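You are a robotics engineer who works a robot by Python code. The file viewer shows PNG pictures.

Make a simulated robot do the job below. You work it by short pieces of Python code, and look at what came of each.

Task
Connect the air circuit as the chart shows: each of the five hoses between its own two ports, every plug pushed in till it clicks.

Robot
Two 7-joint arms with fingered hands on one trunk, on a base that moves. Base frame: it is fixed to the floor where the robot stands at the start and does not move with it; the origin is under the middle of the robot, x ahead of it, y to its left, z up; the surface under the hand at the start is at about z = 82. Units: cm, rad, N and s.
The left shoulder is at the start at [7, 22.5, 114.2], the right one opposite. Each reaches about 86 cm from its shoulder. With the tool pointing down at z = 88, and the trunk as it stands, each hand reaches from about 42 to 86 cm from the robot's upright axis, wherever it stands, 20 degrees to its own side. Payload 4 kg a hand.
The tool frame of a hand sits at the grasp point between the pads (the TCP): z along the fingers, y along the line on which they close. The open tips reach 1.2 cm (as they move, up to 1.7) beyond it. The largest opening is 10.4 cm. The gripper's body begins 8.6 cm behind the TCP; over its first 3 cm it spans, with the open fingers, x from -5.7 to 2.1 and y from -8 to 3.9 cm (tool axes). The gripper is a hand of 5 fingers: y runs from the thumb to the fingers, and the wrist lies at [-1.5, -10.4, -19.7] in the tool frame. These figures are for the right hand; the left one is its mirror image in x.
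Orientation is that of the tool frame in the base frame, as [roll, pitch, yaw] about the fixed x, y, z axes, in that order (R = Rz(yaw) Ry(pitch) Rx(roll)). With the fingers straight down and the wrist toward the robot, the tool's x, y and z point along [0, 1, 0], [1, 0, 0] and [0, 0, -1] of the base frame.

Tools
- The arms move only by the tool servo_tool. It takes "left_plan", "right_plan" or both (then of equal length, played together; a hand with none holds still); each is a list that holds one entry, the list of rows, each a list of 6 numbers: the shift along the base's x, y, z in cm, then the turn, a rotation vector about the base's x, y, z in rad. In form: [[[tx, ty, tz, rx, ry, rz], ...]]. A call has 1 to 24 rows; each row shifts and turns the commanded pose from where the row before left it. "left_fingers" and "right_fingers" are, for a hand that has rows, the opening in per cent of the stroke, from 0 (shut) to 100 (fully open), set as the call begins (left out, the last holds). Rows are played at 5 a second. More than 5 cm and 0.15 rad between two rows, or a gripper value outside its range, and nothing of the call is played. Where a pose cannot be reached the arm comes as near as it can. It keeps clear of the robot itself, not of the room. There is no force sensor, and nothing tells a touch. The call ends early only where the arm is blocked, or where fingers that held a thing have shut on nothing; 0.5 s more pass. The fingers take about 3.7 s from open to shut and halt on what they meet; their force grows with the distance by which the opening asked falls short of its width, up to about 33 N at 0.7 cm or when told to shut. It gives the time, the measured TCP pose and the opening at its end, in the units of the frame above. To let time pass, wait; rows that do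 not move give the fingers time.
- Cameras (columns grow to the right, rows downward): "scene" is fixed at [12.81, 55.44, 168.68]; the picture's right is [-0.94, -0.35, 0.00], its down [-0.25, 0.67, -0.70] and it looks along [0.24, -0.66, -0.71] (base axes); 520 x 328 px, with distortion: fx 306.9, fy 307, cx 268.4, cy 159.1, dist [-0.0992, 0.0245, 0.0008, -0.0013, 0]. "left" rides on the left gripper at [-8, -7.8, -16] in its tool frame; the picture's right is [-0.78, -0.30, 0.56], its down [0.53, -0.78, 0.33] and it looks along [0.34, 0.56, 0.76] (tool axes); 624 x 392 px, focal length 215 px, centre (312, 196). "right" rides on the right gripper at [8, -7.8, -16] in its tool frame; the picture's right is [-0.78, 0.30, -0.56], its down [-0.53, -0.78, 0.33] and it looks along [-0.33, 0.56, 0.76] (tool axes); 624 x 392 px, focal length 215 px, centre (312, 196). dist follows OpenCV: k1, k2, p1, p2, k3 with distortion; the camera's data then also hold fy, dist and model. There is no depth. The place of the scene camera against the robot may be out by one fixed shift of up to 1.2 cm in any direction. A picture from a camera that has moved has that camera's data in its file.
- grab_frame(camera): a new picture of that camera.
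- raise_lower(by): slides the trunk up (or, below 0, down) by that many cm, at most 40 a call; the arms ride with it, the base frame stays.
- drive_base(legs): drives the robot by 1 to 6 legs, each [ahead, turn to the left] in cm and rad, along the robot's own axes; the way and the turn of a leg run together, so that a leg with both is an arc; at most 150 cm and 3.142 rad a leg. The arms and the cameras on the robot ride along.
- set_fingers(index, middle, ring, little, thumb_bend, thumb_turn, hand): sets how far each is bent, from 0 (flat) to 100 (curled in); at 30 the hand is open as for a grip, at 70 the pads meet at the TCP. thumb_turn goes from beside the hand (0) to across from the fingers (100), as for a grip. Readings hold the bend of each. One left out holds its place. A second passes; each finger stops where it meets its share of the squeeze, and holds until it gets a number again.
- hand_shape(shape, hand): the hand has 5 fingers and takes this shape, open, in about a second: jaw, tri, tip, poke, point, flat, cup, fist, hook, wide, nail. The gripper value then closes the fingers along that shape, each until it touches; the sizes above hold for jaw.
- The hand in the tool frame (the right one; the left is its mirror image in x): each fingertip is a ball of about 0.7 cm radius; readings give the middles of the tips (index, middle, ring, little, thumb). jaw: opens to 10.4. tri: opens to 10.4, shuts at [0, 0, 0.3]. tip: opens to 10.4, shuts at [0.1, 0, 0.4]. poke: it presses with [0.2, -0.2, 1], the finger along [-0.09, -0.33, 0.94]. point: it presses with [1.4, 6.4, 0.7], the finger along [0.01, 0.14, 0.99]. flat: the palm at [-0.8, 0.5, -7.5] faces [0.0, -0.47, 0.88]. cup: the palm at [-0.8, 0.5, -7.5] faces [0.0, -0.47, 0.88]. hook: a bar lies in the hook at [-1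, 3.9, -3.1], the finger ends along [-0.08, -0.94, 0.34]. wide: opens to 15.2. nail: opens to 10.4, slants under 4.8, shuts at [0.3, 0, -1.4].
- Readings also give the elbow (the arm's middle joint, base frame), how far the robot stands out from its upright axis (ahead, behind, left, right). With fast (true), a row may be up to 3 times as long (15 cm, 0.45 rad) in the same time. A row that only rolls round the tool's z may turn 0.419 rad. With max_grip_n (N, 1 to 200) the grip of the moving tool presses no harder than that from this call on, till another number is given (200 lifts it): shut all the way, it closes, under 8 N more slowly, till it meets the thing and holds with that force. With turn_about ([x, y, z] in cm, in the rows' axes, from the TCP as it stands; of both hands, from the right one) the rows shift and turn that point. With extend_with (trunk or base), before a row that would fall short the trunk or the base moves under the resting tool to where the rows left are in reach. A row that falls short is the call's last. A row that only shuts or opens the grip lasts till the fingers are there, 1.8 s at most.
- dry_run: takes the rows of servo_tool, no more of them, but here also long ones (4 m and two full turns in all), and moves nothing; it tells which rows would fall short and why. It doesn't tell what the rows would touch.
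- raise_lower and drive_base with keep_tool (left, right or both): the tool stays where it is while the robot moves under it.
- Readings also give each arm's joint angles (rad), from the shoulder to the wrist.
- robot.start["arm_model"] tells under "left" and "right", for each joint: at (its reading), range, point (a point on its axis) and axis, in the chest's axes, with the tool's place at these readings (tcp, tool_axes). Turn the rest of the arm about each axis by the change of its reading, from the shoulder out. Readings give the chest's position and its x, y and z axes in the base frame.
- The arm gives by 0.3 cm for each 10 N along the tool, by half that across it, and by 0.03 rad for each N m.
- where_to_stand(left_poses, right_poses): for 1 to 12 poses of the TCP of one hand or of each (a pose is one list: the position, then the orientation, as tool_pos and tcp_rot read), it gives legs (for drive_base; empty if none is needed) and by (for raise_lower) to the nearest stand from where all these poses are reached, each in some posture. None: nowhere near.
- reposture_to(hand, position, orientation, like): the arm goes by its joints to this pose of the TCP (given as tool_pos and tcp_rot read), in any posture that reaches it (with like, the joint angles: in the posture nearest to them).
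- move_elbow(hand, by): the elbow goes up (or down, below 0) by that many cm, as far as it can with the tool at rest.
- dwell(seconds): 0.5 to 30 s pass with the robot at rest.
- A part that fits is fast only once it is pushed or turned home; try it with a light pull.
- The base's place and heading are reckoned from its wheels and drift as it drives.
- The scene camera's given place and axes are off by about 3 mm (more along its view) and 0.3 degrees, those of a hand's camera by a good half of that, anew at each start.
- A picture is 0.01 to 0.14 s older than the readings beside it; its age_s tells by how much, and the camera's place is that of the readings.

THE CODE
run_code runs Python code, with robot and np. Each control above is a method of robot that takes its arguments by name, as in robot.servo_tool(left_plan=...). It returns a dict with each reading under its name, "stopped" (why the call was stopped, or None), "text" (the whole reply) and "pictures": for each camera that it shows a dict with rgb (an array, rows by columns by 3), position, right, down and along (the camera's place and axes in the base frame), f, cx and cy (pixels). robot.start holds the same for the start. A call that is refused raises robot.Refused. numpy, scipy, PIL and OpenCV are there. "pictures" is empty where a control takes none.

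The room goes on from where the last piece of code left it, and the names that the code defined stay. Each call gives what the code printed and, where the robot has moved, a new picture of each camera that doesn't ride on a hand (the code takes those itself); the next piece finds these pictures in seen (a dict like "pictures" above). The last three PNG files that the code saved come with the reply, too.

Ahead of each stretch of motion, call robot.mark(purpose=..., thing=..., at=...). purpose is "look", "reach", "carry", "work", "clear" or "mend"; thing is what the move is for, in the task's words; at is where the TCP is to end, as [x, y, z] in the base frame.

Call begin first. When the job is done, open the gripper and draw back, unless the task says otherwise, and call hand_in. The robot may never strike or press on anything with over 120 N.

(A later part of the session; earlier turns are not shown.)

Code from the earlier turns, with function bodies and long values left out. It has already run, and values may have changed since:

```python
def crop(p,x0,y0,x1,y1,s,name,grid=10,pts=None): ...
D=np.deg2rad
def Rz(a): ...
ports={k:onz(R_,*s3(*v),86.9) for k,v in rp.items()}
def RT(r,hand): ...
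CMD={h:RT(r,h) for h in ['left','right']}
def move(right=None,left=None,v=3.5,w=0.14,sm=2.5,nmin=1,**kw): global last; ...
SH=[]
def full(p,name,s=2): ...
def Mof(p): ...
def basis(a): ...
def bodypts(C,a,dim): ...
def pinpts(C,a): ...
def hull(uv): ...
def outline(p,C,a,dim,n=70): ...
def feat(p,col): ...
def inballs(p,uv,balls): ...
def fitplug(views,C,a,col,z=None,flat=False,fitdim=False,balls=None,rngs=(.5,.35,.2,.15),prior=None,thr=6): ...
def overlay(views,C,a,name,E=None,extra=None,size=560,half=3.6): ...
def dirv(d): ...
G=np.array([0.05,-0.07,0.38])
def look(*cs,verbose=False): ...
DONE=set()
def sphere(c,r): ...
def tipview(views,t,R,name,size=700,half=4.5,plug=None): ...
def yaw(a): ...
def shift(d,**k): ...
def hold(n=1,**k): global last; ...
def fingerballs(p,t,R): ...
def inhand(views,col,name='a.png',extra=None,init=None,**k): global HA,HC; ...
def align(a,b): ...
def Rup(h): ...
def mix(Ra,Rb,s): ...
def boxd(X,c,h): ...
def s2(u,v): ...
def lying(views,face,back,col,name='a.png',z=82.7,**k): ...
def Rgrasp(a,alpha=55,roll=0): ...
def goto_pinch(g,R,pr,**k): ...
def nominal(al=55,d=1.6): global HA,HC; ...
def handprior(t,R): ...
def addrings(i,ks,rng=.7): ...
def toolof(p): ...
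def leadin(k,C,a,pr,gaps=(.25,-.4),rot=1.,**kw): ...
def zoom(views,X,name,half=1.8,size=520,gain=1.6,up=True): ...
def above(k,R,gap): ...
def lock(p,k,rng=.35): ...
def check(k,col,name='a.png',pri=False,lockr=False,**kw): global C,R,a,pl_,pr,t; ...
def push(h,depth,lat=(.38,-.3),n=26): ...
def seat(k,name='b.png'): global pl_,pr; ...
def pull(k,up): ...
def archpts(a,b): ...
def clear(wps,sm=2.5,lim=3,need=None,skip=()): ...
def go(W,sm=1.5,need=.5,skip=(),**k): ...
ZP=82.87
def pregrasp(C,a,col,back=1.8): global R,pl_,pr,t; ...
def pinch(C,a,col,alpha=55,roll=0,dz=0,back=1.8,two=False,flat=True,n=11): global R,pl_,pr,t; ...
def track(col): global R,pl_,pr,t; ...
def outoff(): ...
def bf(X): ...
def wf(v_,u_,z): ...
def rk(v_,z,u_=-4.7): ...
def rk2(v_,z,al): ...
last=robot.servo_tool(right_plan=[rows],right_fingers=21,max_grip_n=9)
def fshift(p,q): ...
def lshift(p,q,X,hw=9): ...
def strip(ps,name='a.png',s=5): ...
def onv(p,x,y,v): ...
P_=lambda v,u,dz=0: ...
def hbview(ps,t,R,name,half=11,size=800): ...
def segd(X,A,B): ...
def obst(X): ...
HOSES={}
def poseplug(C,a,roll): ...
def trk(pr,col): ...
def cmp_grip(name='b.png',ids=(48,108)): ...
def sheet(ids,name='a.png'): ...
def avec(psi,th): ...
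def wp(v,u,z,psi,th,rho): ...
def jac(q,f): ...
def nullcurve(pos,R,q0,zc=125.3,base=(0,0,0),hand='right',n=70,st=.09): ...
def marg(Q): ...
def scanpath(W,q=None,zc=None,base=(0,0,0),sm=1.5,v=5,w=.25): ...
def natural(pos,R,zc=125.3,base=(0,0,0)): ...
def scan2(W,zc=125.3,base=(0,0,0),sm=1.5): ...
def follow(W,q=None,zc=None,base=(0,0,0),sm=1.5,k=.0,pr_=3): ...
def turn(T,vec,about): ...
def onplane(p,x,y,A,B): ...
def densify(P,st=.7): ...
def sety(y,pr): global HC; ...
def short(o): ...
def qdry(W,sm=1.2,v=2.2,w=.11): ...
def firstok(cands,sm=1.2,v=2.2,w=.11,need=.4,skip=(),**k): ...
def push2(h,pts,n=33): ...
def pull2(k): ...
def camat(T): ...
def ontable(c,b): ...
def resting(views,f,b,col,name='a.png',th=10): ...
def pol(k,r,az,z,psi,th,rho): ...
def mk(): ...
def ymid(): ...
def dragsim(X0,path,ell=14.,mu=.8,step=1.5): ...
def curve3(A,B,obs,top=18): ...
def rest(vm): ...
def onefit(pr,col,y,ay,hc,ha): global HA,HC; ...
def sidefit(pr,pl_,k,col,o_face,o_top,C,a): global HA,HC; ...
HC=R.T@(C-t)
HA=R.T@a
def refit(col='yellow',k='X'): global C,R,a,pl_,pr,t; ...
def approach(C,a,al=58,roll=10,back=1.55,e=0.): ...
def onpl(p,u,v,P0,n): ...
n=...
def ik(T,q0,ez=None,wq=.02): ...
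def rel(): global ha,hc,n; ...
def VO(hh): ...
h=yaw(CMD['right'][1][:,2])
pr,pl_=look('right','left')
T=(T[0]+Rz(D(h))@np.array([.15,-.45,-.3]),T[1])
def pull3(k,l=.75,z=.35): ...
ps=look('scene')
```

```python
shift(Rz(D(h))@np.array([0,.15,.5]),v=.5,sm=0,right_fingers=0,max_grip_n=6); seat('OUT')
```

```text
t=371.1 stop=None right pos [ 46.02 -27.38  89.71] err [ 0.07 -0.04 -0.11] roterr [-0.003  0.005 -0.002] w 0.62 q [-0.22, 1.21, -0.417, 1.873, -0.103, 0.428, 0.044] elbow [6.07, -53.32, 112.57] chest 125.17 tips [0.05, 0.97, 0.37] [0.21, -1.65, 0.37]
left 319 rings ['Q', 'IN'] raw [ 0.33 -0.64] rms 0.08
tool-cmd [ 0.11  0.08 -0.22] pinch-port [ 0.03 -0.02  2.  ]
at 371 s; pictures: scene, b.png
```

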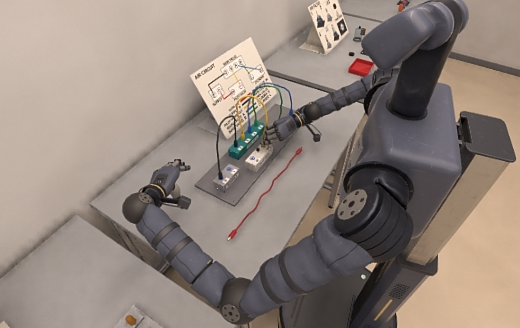

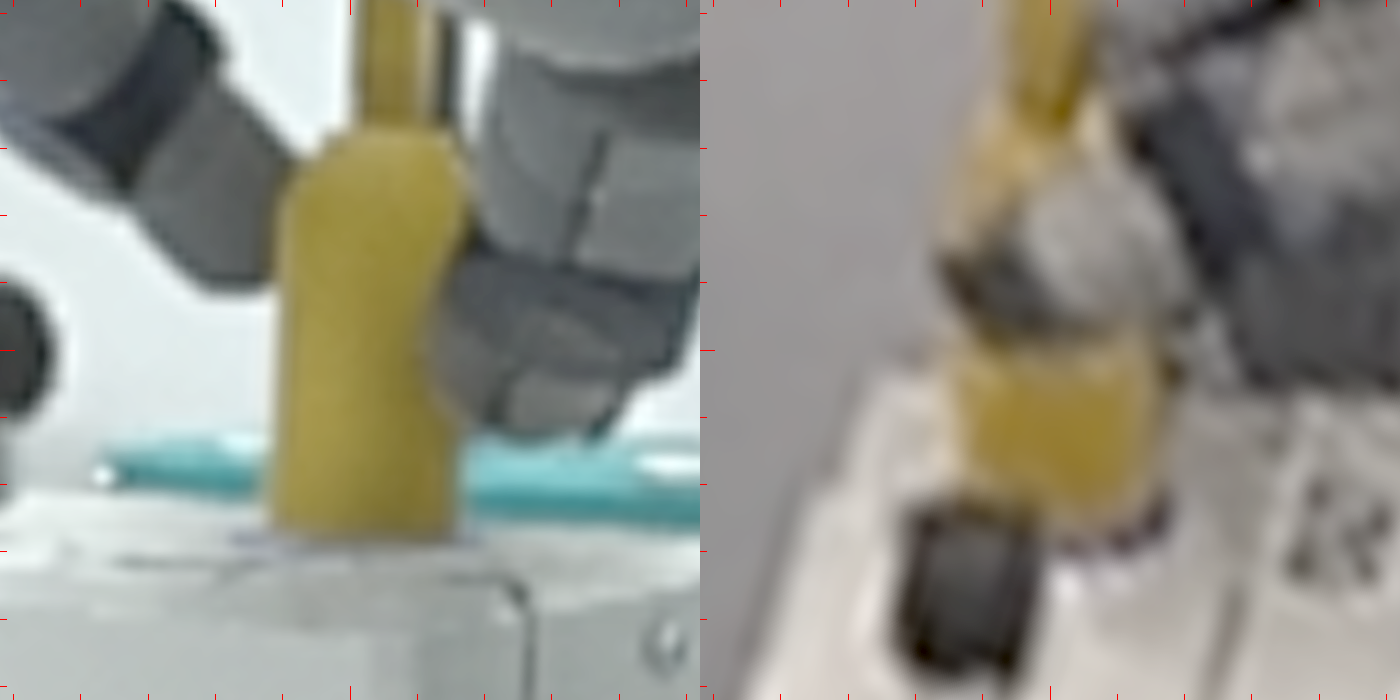

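```python
DONE.add('OUT')
yl=[s2(*p) for p in [(748,250),(720,212),(692,165),(682,120),(698,78),(735,47),(775,55),(810,100),(824,150),(830,200)]]
ysn=[(241.5,131),(238,117),(236.5,105),(240,98),(248,95.3),(257,98.5),(265,107),(267.5,118),(265.5,130),(263.5,138)]
Hy,cst=curve3(ports['X']+[0,0,3],ports['OUT']+[0,0,3],[(pl_,yl),(ps,ysn)]); print(cst,np.array([bf(x) for x in Hy[::3]])); HOSES['yellow']=densify(Hy)
C,a=lying([pl_],s2(1138,693),s2(1109,613),'red',z=ZP); print(bf(C))
t0,Rc=CMD['right']; hv=dirv(h); nominal(55,1.6)
R1=Rgrasp(a,55,4); g1=C-1.6*a
W=[(t0-2.5*hv+[0,0,1.],Rc),(wf(-8,15,92),mix(Rc,R1,.12)),(wf(-11,28,91.5),mix(Rc,R1,.5)),(wf(-11,43,88.5),mix(Rc,R1,.9)),(g1+[0,0,1.6]-R1@G,R1)]
clear(W,sm=1.5); print(qdry(W,1.5,3,.13)); follow(W,pr_=6)
```

```text
60.54979328765034 [[  9.31  13.03  90.33]
 [ 10.47  12.26  96.3 ]
 [ 10.59  12.74 102.39]
 [  7.29  13.12 107.34]
 [  1.95  11.19 106.97]
 [ -0.4    9.18 101.75]
 [ -0.53   9.4   95.66]
 [  0.01  12.53  90.33]]
red face [42.51 11.92 82.87] axis [ 0.191  0.982 -0.001] yaw 79.0 n [50] med 0.26 
[-10.5   50.42  82.87]
clearance {'table': (1.4, 'tips', 0.98), 'pilot': (1.2, 'tips', 0.0), 'button': (1.8, 'tips', 0.0), 'plugOUT': (-0.1, 'tips', 0.0), 'yellow': (0.2, 'curl', 0.0)}
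every row is in reach
0 [-0.22  1.21 -0.42  1.87 -0.1   0.43  0.04] 0.64 [  6.1 -53.1 112.7]
6 [-0.65  1.19 -0.1   2.15  0.09  0.24 -0.05] 0.36 [  1. -53. 114.]
12 [-0.5   0.93 -0.26  2.32  0.18 -0.17  0.04] 0.19 [ -1.1 -48.5 106.5]
18 [-0.41  0.51 -0.37  2.38  0.13 -0.58  0.12] 0.13 [ -2.9 -37.9  97.6]
24 [-0.36  0.06 -0.44  2.28 -0.04 -0.83  0.25] 0.24 [ -3.  -23.6  93.7]
30 [-0.36 -0.31 -0.45  2.07 -0.24 -0.88  0.43] 0.09 [ -2.5 -11.6  95.4]
34 [-0.35 -0.44 -0.42  1.9  -0.31 -0.82  0.53] -0.04 [-1.5 -7.7 96.8]
at 371 s; pictures: scene, a.png
```

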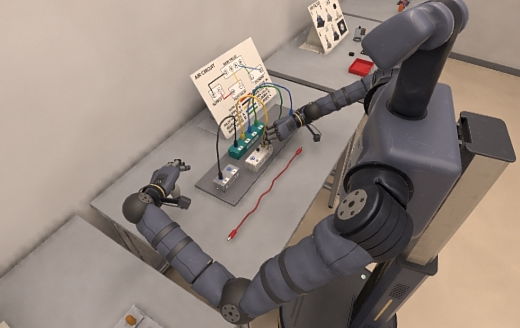

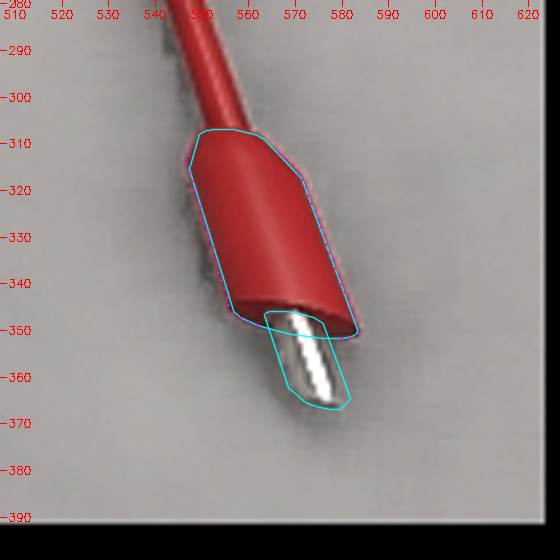

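```python
robot.mark(purpose='clear',thing='yellow plug in OUT',at=W[0][0].round(1).tolist())
hold(1,right_fingers=22,max_grip_n=8)
robot.mark(purpose='reach',thing='left plug of the red hose',at=(g1-R1@G).round(1).tolist())
move(right=W,sm=1.5,v=3,w=.13)
pr,pl_=look('right','left'); t,R=toolof(pr)
C,a,E=fitplug([pr,pl_],C,a,'red',z=ZP,flat=True,balls=[fingerballs(p,t,R) for p in (pr,pl_)]); rel()
tipview([pr,pl_],t,R,'a.png',plug=(C,a)); full(pl_,'c.png')
C2,a2,E=fitplug([pr],C,a,'red',z=ZP,flat=True,balls=[fingerballs(pr,t,R)])
```

```text
t=372.2 stop=None right pos [ 45.89 -27.26  89.94] err [-0.06  0.08  0.12] roterr [ 0.003 -0.001 -0.002] w 2.52 q [-0.223, 1.211, -0.41, 1.876, -0.099, 0.429, 0.042] elbow [6.01, -53.09, 112.79] chest 125.13 tips [0.02, 1.87, 0.42] [0.02, -2.05, 0.34]
t=376.5 stop=None right pos [42.17 10.24 84.76] err [-0.03  0.15  0.  ] roterr [ 0.002 -0.001  0.001] w 2.53 q [-0.113, -0.073, -0.71, 1.902, -0.365, -0.974, 1.086] elbow [4.78, -18.8, 92.28] chest 125.14 tips [0.02, 1.87, 0.42] [0.02, -2.05, 0.34]
left 321 rings ['Q', 'IN'] raw [-0.93 -0.26] rms 0.06
red face [42.47 11.85 82.87] axis [ 0.191  0.982 -0.002] yaw 79.0 n [27, 50] med 0.35 
behind 1.36 e 1.69 y -0.15 ha [ 0.819 -0.001  0.574] G [42.178 10.529 84.567] goal [42.17  10.281 82.874]
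red face [42.48 11.67 82.87] axis [ 0.195  0.981 -0.   ] yaw 78.8 n [30] med 0.05
at 376 s; pictures: scene, a.png, c.png
```

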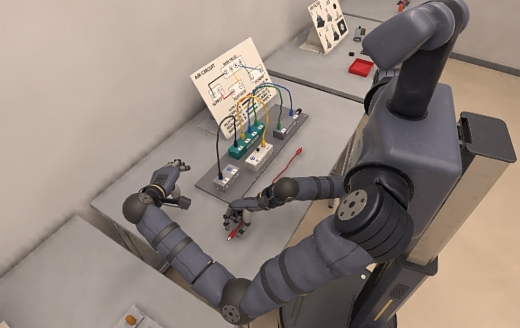

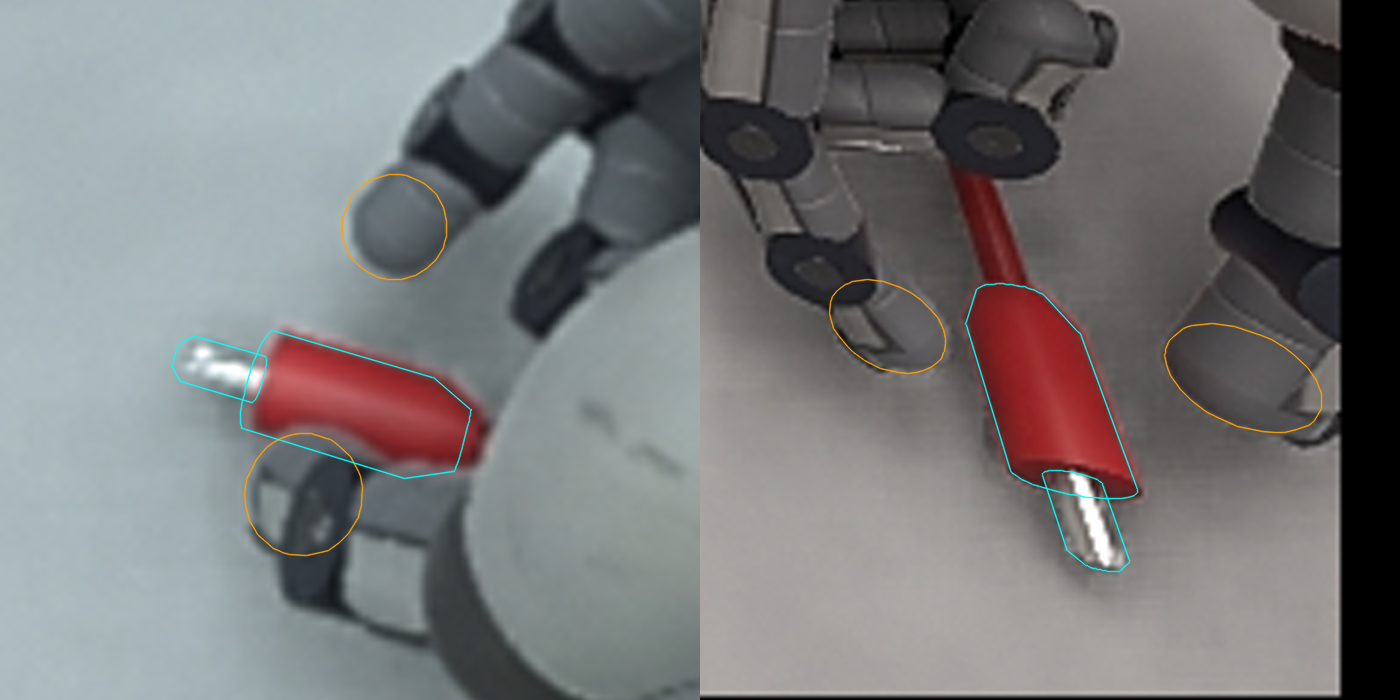

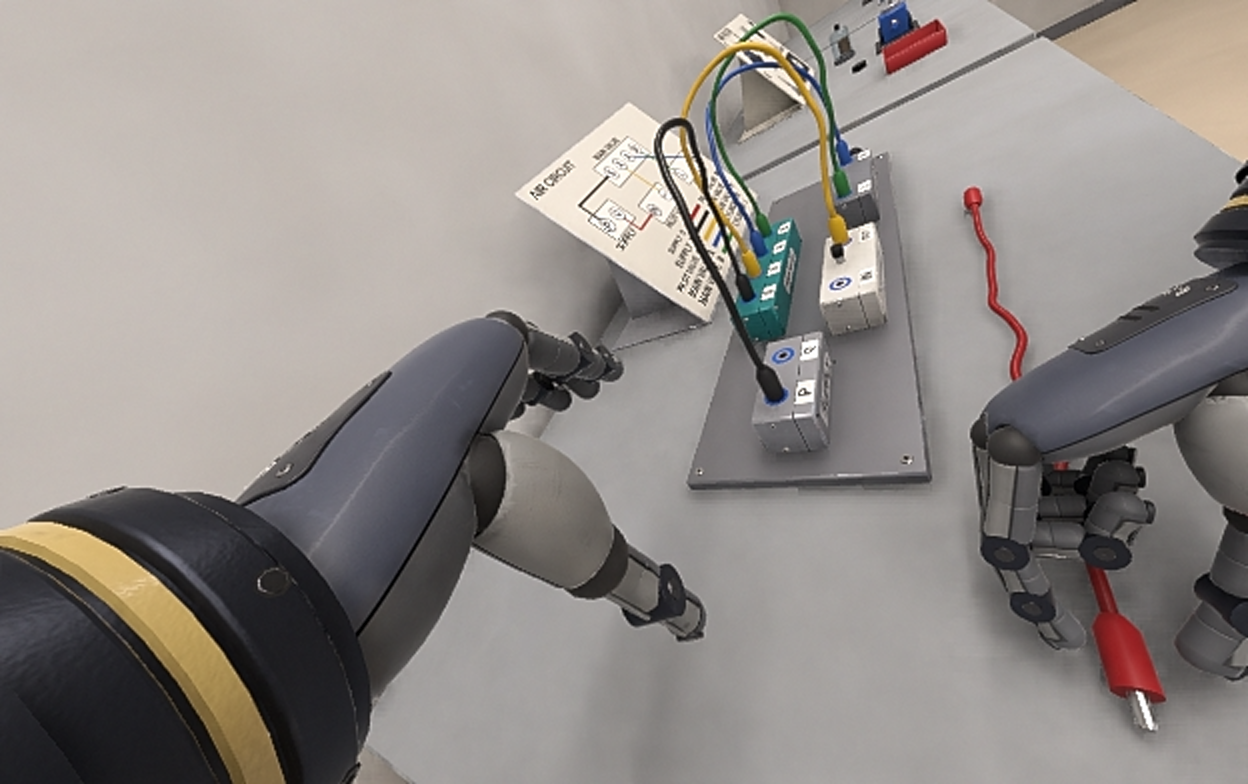

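```python
C,a=C2,a2; tc,Rc=CMD['right']; d=(C-1.6*a)-(t+R@G); d[2]=-1.46; R1=Rgrasp(a,55,2)
W=[(tc+Rc@G+d-R1@G,R1)]; s=qdry(W,0,.6); assert s.startswith('every'),s
move(right=W,v=.6,sm=0)
hold(1,right_fingers=0,max_grip_n=10)
pr,pl_=look('right','left'); C,a,t,R=inhand([pr,pl_],'red','a.png',init=(C,a)); print('e',outoff(),t+R@G)
tipview([pr,pl_],t,R,'a.png',plug=(C,a),half=3); sheet([122,276,298,len(SH)-2],'b.png')
```

```text
t=377.3 stop=None right pos [42.29  9.8  83.34] err [0.09 0.15 0.04] roterr [-0.001 -0.005  0.002] w 2.53 q [-0.056, -0.002, -0.752, 1.873, -0.323, -0.984, 1.182] elbow [6.48, -21.08, 92.17] chest 125.16 tips [0.02, 1.87, 0.42] [0.02, -2.05, 0.34]
t=378.8 stop=None right pos [42.25  9.83 83.39] err [0.05 0.18 0.09] roterr [-0.001 -0.005  0.002] w 1.17 q [-0.056, -0.002, -0.752, 1.874, -0.321, -0.986, 1.182] elbow [6.79, -21.23, 92.18] chest 125.14 tips [0.05, 1.24, 0.45] [0.02, -1.14, 0.23]
left 323 rings ['Q', 'IN'] raw [-0.88 -0.31] rms 0.06
red face [42.76 11.9  83.  ] axis [ 0.165  0.983 -0.077] yaw 80.5 n [20, 27] med 0.18 
in tool: face [ 1.44 -0.02  1.61] axis [ 0.772 -0.029  0.635] alpha 50.5 pinch behind face 1.85 off [ 0.04 -0.1  -0.05] | tip [42.95 13.08 82.91]
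e 0.0662466620644246 [42.347 10.106 83.207]
at 379 s; pictures: scene, a.png, b.png
```

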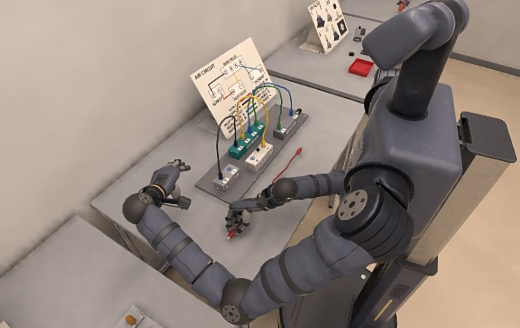

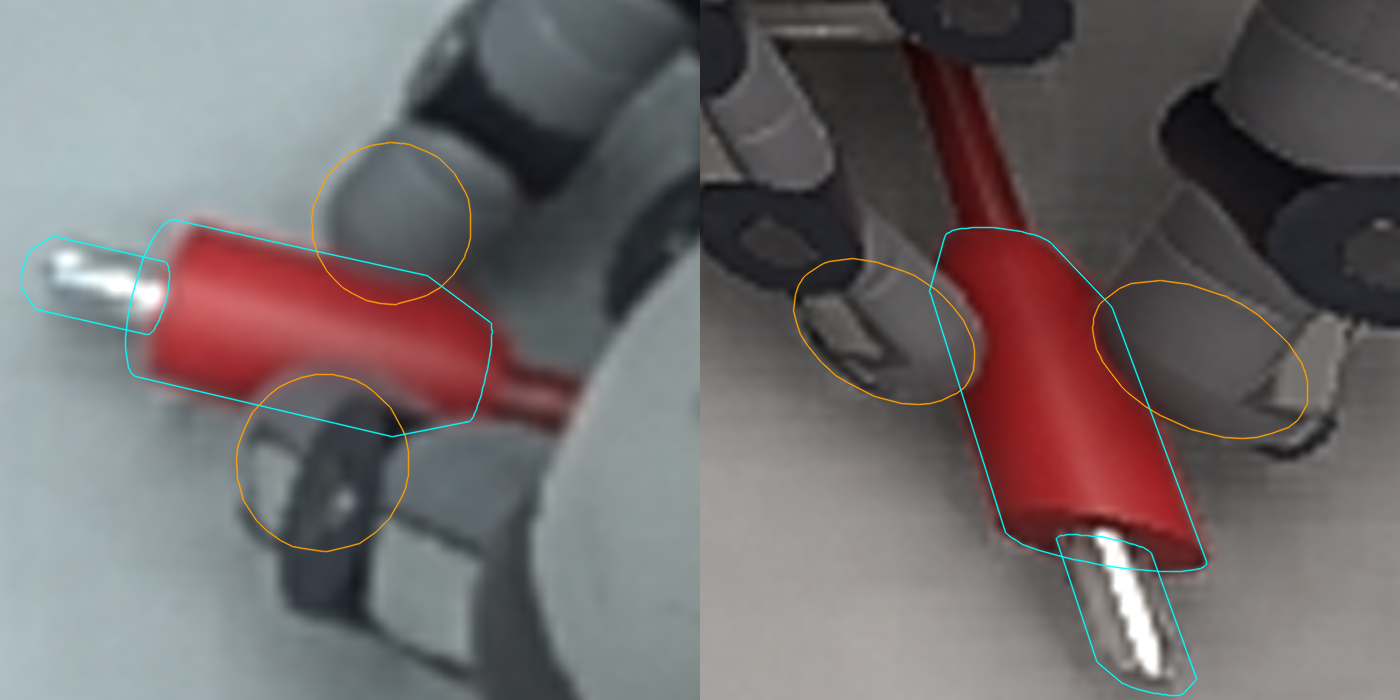

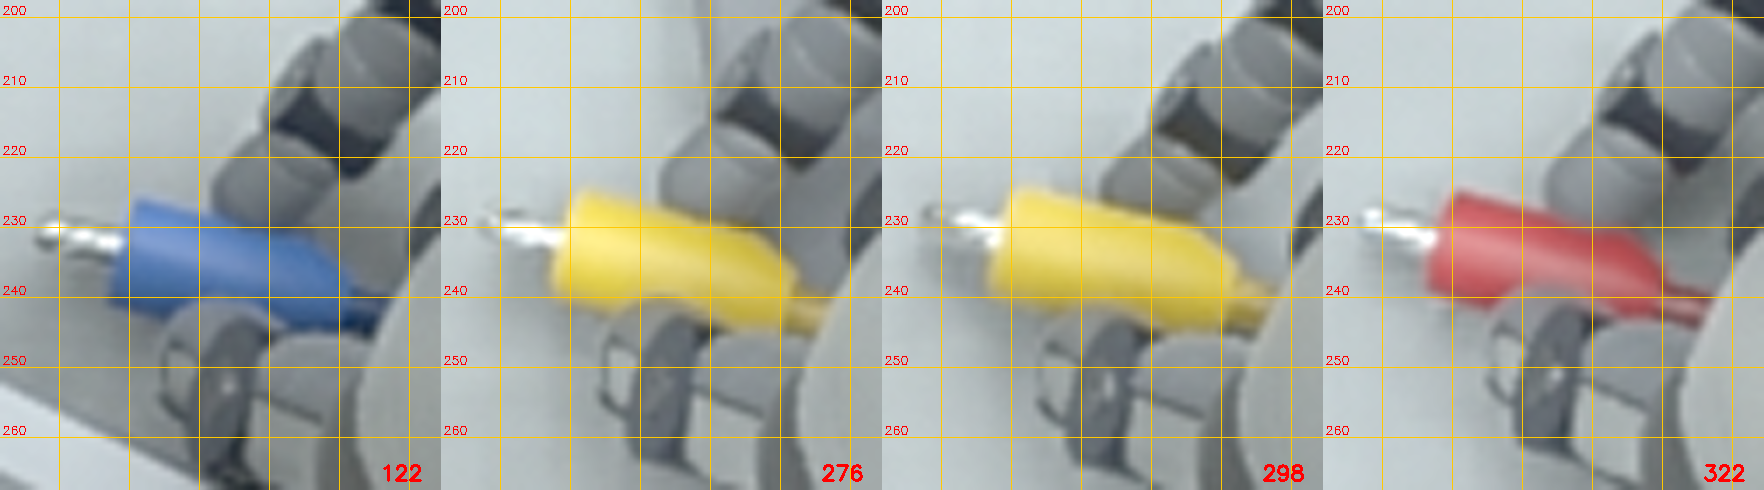

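```python
nominal(55,1.6); HC=HC+.3*np.array([-HA[2],0,HA[0]])
W=[wp(-10,47.6,84.3,78,-4,3),wp(-7,44,85.7,72,-7,5),wp(-3,41,85.7,66,-7,7),wp(-2.1,40.6,84.2,64,-2,8)]
clear(W,sm=.8); s=qdry(W,.8,1.6); assert s.startswith('every'),s
robot.mark(purpose='carry',thing='red hose plug, by way of the board corner',at=W[-1][0].round(1).tolist())
move(right=W,sm=.8,v=1.6,w=.08,right_fingers=0,max_grip_n=9)
pr,pl_,ps=look('right','left','scene'); C,a,t,R=inhand([pr,pl_],'red','a.png'); print('e',outoff(),bf(C),bf(C-1.6*a))
tipview([pr,pl_],t,R,'a.png',plug=(C,a),half=4.5); full(pr,'b.png'); full(pl_,'c.png')
```

```text
clearance {'table': (0.0, 'tips', 0.0), 'supply': (1.1, 'index', 0.94), 'board': (1.1, 'tips', 0.94)}
t=381.2 stop=None right pos [48.91  0.61 84.98] err [0.01 0.14 0.21] roterr [ 0.002 -0.    -0.001] w 1.22 q [0.072, 0.201, -0.766, 1.904, -0.442, -1.035, 1.562] elbow [11.03, -27.89, 93.04] chest 125.12 tips [0.13, 1.16, 0.26] [0.02, -1.14, 0.23]
right 324 rings ['Q', 'IN'] raw [-1.3  -0.41] rms 0.13
left 325 rings ['Q', 'IN'] raw [-0.9  -0.18] rms 0.08
red face [49.95  2.45 84.67] axis [0.344 0.929 0.137] yaw 69.7 n [25, 24] med 0.13 
in tool: face [ 1.4  -0.09  1.41] axis [ 0.876 -0.083  0.476] alpha 61.5 pinch behind face 1.67 off [ 0.12 -0.12 -0.24] | tip [50.36  3.56 84.84]
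e 0.2649168199977567 [-1.53 42.37 84.67] [-1.82 40.81 84.45]
at 381 s; pictures: scene, a.png, b.png, c.png
```

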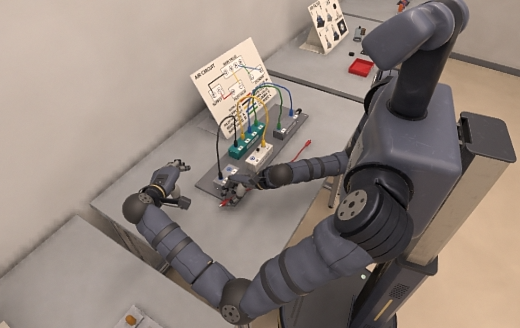

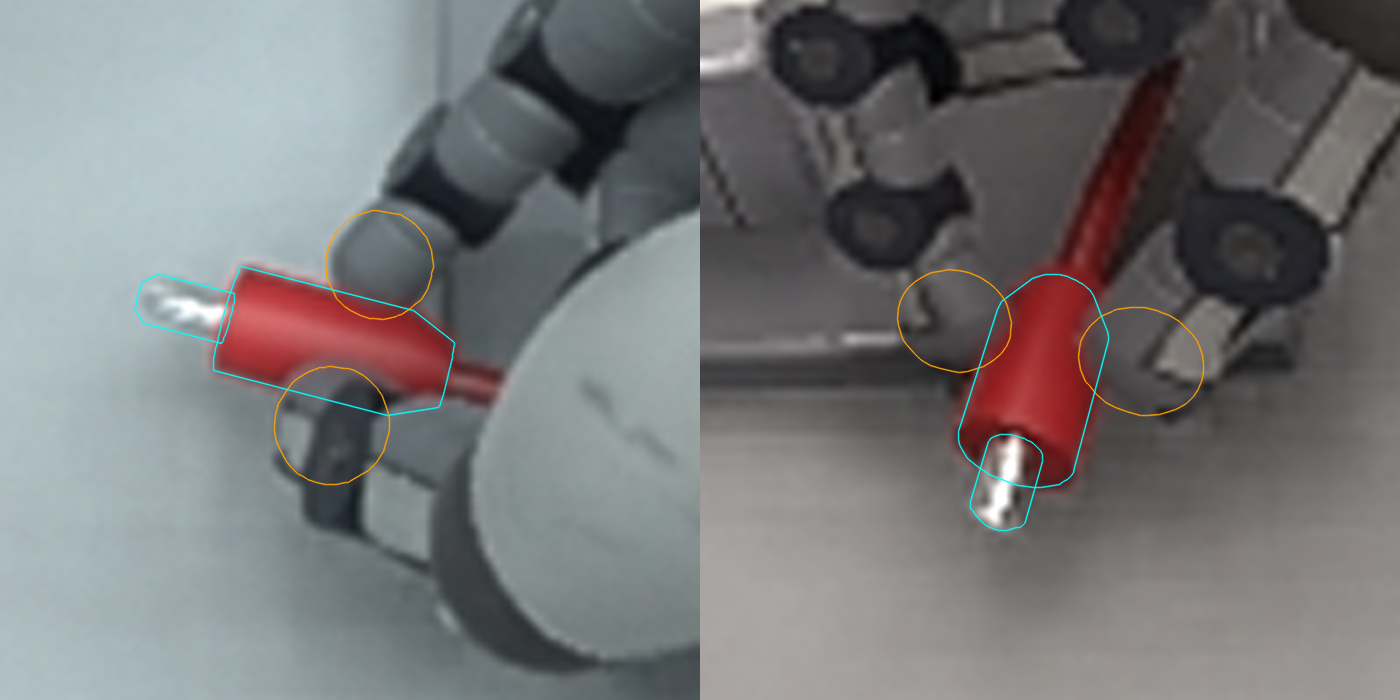

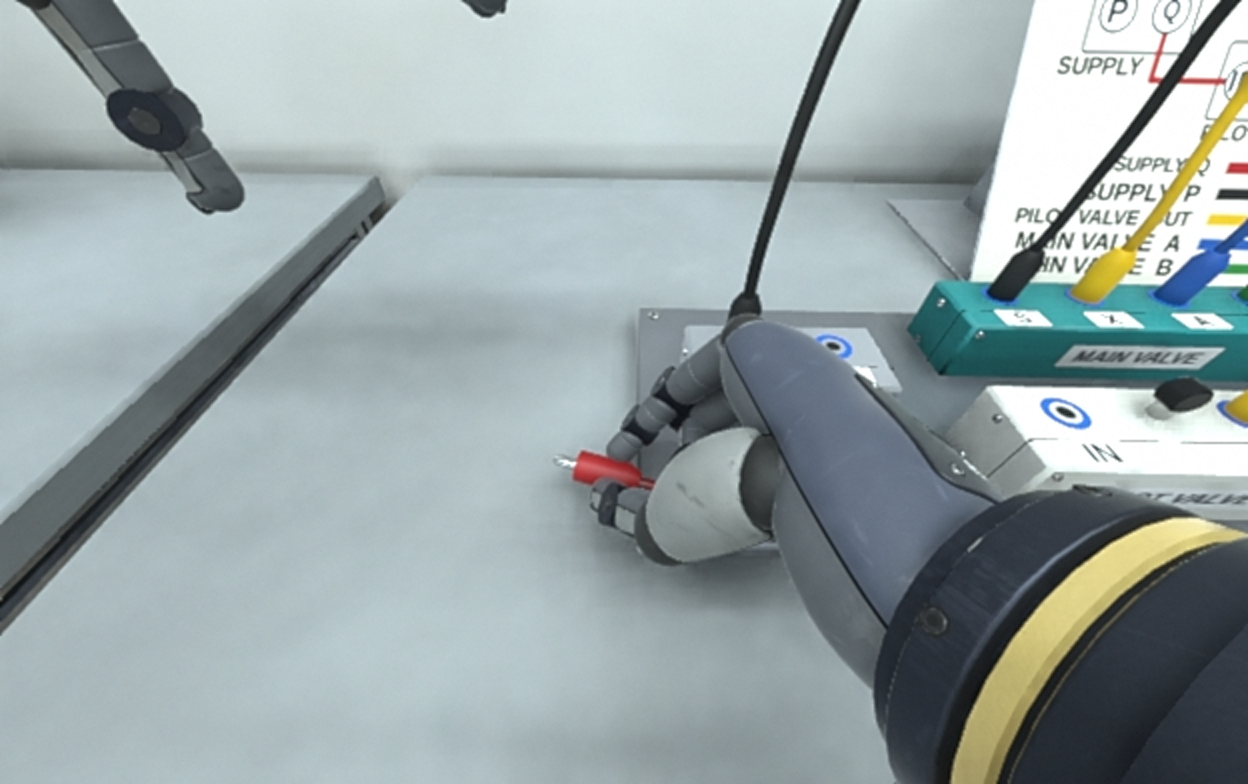

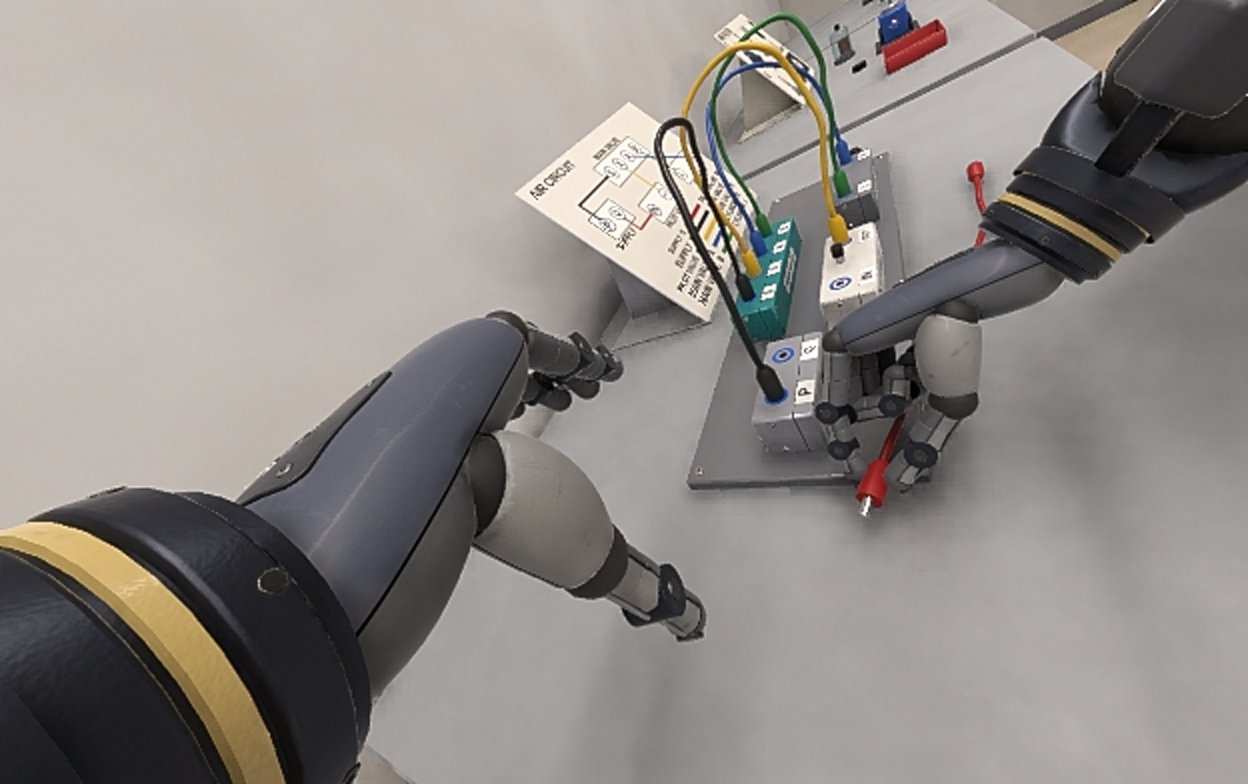

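```python
shift([-.1,-.1,-.5],v=.5,sm=0)
hold(1,right_fingers=22)
pr,pl_=look('right','left'); t,R=toolof(pr)
C,a,E=fitplug([pr,pl_],C+[-.1,-.1,-.7],a,'red',balls=[fingerballs(p,t,R) for p in (pr,pl_)],rngs=(.7,.5,.35,.2,.15)); rel(); print(bf(C))
tipview([pr,pl_],t,R,'a.png',plug=(C,a),half=3.5)
```

```text
t=381.9 stop=None right pos [48.74  0.52 84.37] err [-0.06  0.15  0.1 ] roterr [ 0.002 -0.    -0.001] w 1.22 q [0.065, 0.202, -0.764, 1.892, -0.449, -1.018, 1.573] elbow [10.53, -27.78, 92.79] chest 125.12 tips [0.13, 1.16, 0.26] [0.02, -1.14, 0.23]
t=383.3 stop=None right pos [48.74  0.48 84.36] err [-0.06  0.11  0.09] roterr [ 0.002 -0.    -0.001] w 2.46 q [0.065, 0.204, -0.764, 1.892, -0.449, -1.018, 1.571] elbow [10.53, -27.78, 92.79] chest 125.12 tips [-0.01, 1.91, 0.46] [0.01, -1.89, 0.14]
left 328 rings ['Q', 'IN'] raw [-0.86 -0.3 ] rms 0.04
red face [49.89  2.6  84.19] axis [ 0.438  0.899 -0.011] yaw 64.0 n [38, 50] med 0.17 
behind 2.15 e -0.09 y -0.2 ha [ 0.792 -0.007  0.611] G [49.069  0.607 84.141] goal [49.19   1.161 84.206]
[-1.61 42.51 84.19]
at 383 s; pictures: scene, a.png
```

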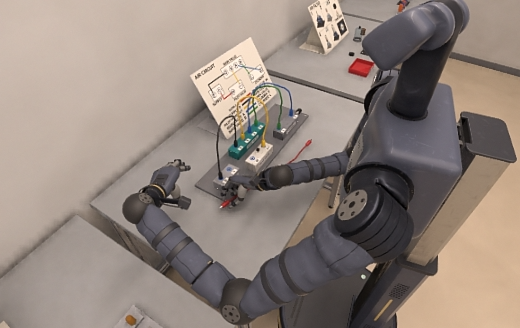

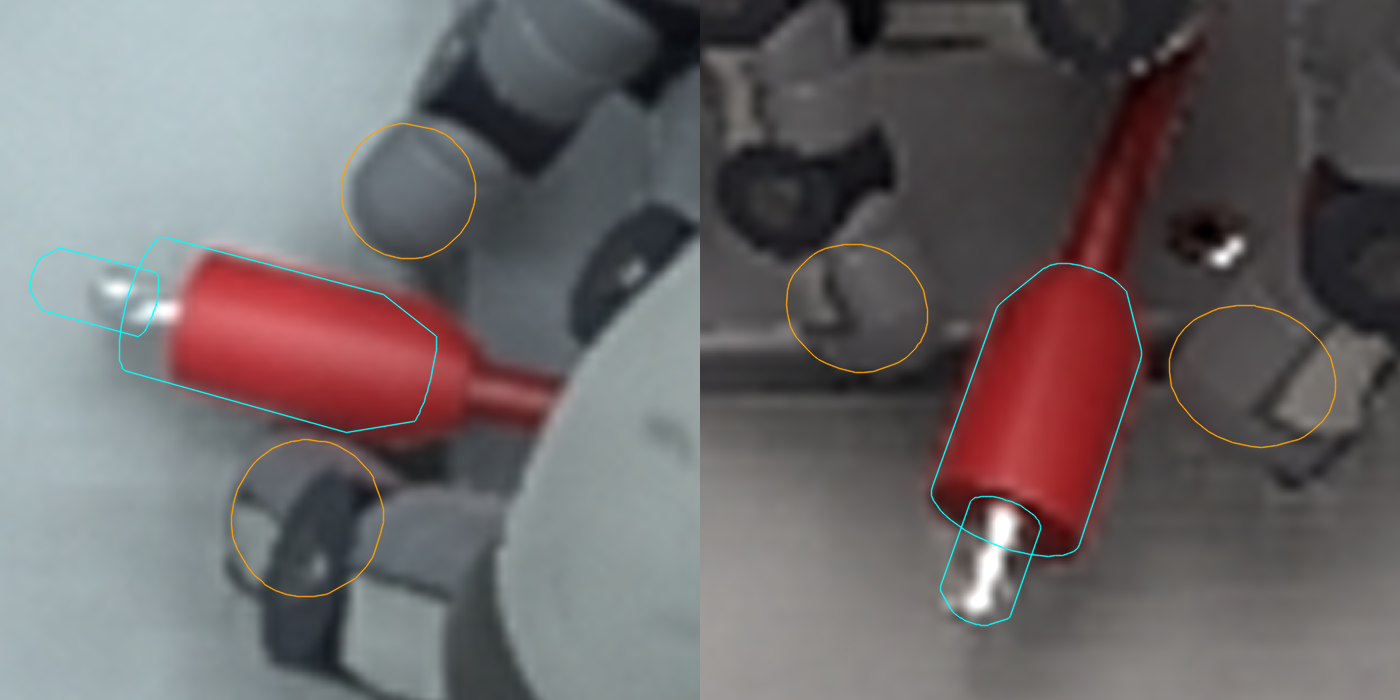

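```python
dl=C-pl_['position']; dl/=np.linalg.norm(dl); C0,a0=C.copy(),a.copy()
for s_ in (.6,.8,1.0):
    C,a,E=fitplug([pr,pl_],C0+s_*dl,a0,'red',balls=[fingerballs(p,t,R) for p in (pr,pl_)],rngs=(.3,.2,.15)); rel()
C,a,E=fitplug([pr,pl_],C0+.8*dl,a0,'red',balls=[fingerballs(p,t,R) for p in (pr,pl_)],rngs=(.3,.2,.15)); rel(); print(bf(C))
tipview([pr,pl_],t,R,'a.png',plug=(C,a),half=3.5)
```

```text
red face [49.9   2.61 84.18] axis [ 0.444  0.896 -0.027] yaw 63.6 n [37, 50] med 0.14 
behind 2.16 e -0.11 y -0.2 ha [ 0.782 -0.002  0.623] G [49.069  0.607 84.141] goal [49.191  1.177 84.221]
red face [49.9   2.6  84.18] axis [ 0.441  0.897 -0.017] yaw 63.8 n [38, 50] med 0.15 
behind 2.15 e -0.09 y -0.2 ha [ 0.788 -0.004  0.615] G [49.069  0.607 84.141] goal [49.192  1.164 84.206]
red face [49.9   2.59 84.17] axis [ 0.441  0.897 -0.018] yaw 63.8 n [38, 50] med 0.16 
behind 2.15 e -0.09 y -0.19 ha [ 0.788 -0.004  0.616] G [49.069  0.607 84.141] goal [49.192  1.158 84.201]
red face [49.9   2.6  84.18] axis [ 0.441  0.897 -0.017] yaw 63.8 n [38, 50] med 0.15 
behind 2.15 e -0.09 y -0.2 ha [ 0.788 -0.004  0.615] G [49.069  0.607 84.141] goal [49.192  1.164 84.206]
[-1.61 42.51 84.18]
at 383 s; pictures: a.png
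```

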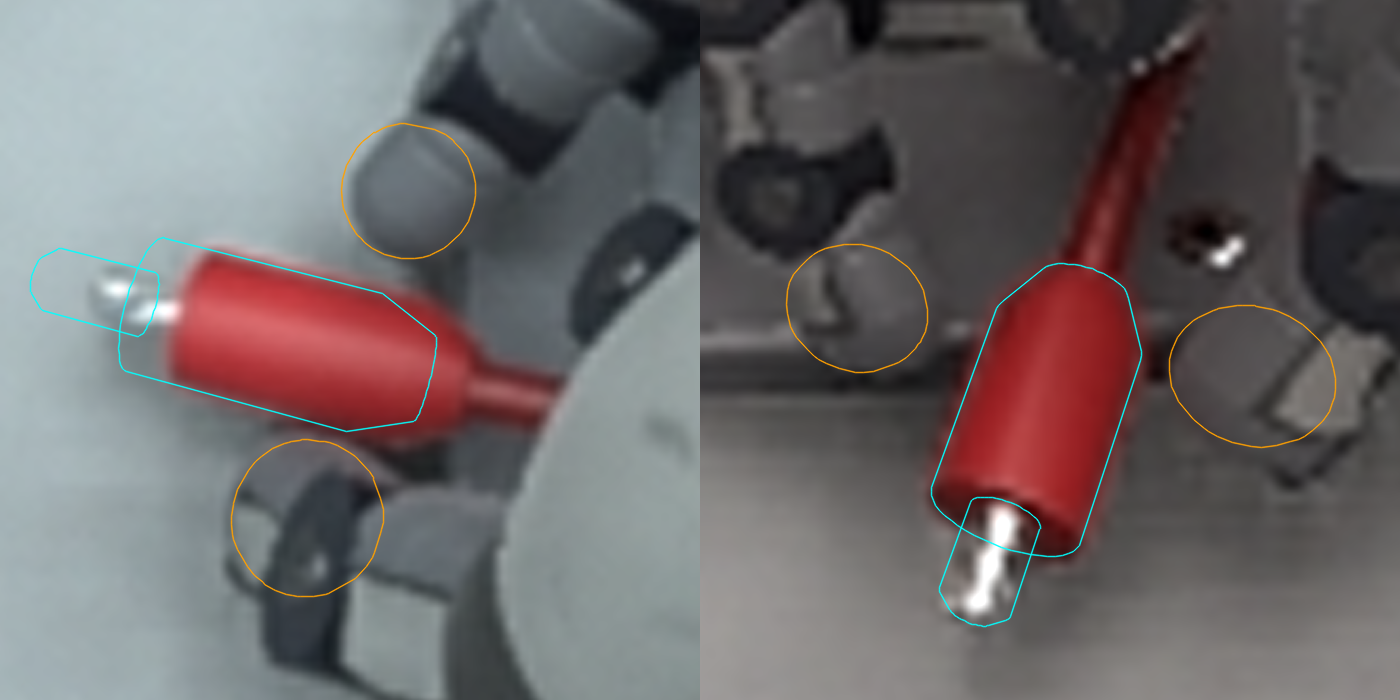

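```python
shift(.5*(R@n)+.08*a,v=.5,sm=0)
pr,pl_=look('right','left'); t,R=toolof(pr)
for zz in (83.55,83.75,83.65):
    C,a,E=fitplug([pr],C0+.7*dl,a0,'red',z=zz,flat=True,balls=[fingerballs(pr,t,R)]); rel()
tipview([pr,pl_],t,R,'a.png',plug=(C,a),half=3.5)
```

```text
t=384.0 stop=None right pos [48.84  0.51 83.84] err [-0.06  0.11  0.06] roterr [ 0.002 -0.    -0.001] w 2.48 q [0.061, 0.201, -0.766, 1.876, -0.459, -1.002, 1.58] elbow [10.35, -27.79, 92.79] chest 125.12 tips [-0.01, 1.91, 0.46] [0.01, -1.89, 0.14]
right 329 rings ['Q', 'IN'] raw [-0.05  0.04] rms 0.13
left 330 rings ['Q', 'IN'] raw [-0.87 -0.36] rms 0.07
red face [50.04  2.29 83.55] axis [ 0.422  0.907 -0.   ] yaw 65.0 n [49] med 0.11 
behind 1.7 e 0.21 y 0.22 ha [ 0.799 -0.023  0.601] G [49.03   0.885 83.717] goal [49.365  0.843 83.55 ]
red face [49.91  2.3  83.75] axis [ 0.42   0.907 -0.   ] yaw 65.1 n [48] med 0.02 
behind 1.65 e -0.01 y 0.13 ha [ 0.799 -0.024  0.601] G [49.03   0.885 83.717] goal [49.234  0.851 83.75 ]
red face [49.97  2.3  83.65] axis [ 0.421  0.907 -0.   ] yaw 65.1 n [48] med 0.1 
behind 1.68 e 0.1 y 0.18 ha [ 0.799 -0.024  0.601] G [49.03   0.885 83.717] goal [49.299  0.848 83.65 ]
at 384 s; pictures: scene, a.png
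```

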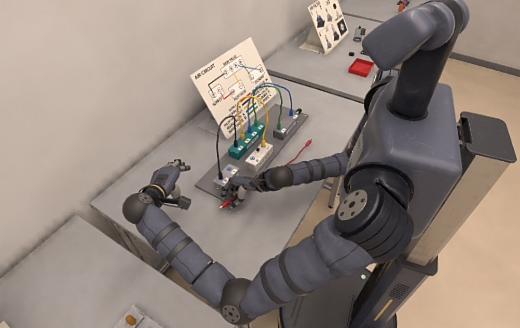

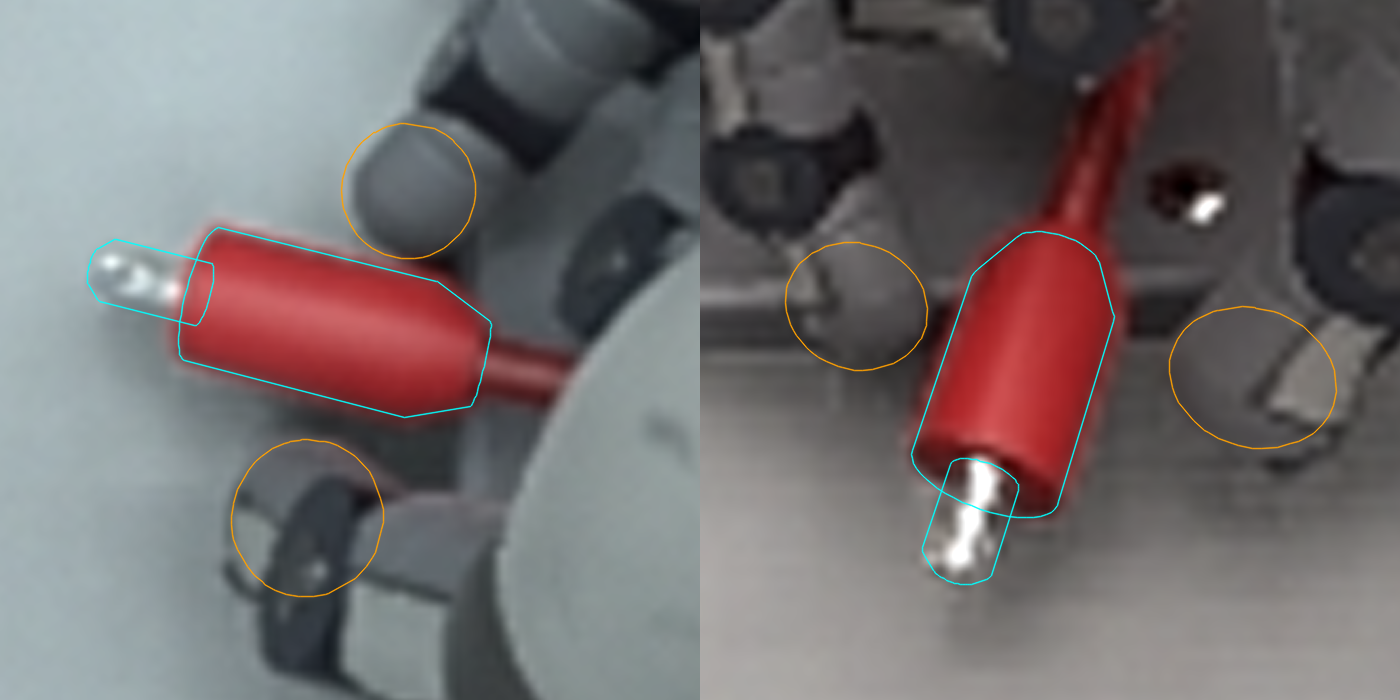

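```python
shift(.06*(R@n)+.15*R[:,1],v=.5,sm=0)
hold(1,right_fingers=0,max_grip_n=7); print(last['right_bend'])
pr,pl_=look('right','left'); t,R=toolof(pr)
C,a=onefit(pr,'red',-.03,-.02,np.array([1.4,-.03,1.35]),np.array([.8,-.02,.6]))
tipview([pr,pl_],t,R,'a.png',plug=(C,a),half=3); sheet([245,298,276,len(SH)-2],'b.png')
VQ=[(-5,39.5,86.3,64,10,17),(-7.5,36,89,62,32,40),(-5,32.5,92,56,55,72),(0.5,30.3,92.6,48,78,103),(4.25,29.5,90.8,42,90,122)]
W=[wp(*x) for x in VQ]; clear(W+[wp(4.25,29.5,88.7,42,90,122)],sm=1.2); print(qdry(W),yaw(W[-1][1][:,2]))
```

```text
t=384.7 stop=None right pos [49.06  0.5  83.78] err [0.02 0.17 0.04] roterr [ 0.002 -0.    -0.001] w 2.48 q [0.063, 0.201, -0.764, 1.871, -0.456, -0.998, 1.58] elbow [10.45, -27.75, 92.94] chest 125.12 tips [-0.01, 1.91, 0.46] [0.01, -1.89, 0.14]
t=386.0 stop=None right pos [49.07  0.5  83.8 ] err [0.03 0.17 0.06] roterr [ 0.002 -0.    -0.001] w 1.2 q [0.063, 0.201, -0.763, 1.871, -0.456, -0.998, 1.578] elbow [10.45, -27.75, 92.94] chest 125.12 tips [0.04, 1.09, 0.49] [0.02, -1.39, 0.29]
[66.0, 96.0, 98.0, 99.0, 65.0, 100.0]
left 332 rings ['Q', 'IN'] raw [-0.89 -0.32] rms 0.07
red face [49.87  2.22 83.42] axis [ 0.437  0.893 -0.109] yaw 63.9 n [23] med 0.07 
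HC [ 1.299 -0.06   1.546] alpha 46.7 e -0.01 behind 1.71
clearance {'table': (0.3, 'tips', 0.0), 'supply': (0.9, 'index', 0.0), 'plugP': (1.2, 'index', 0.98), 'board': (0.2, 'tips', 0.0), 'hosePS': (1.3, 'index', 0.96)}
every row is in reach -14.91315878520807
at 386 s; pictures: scene, a.png, b.png
```

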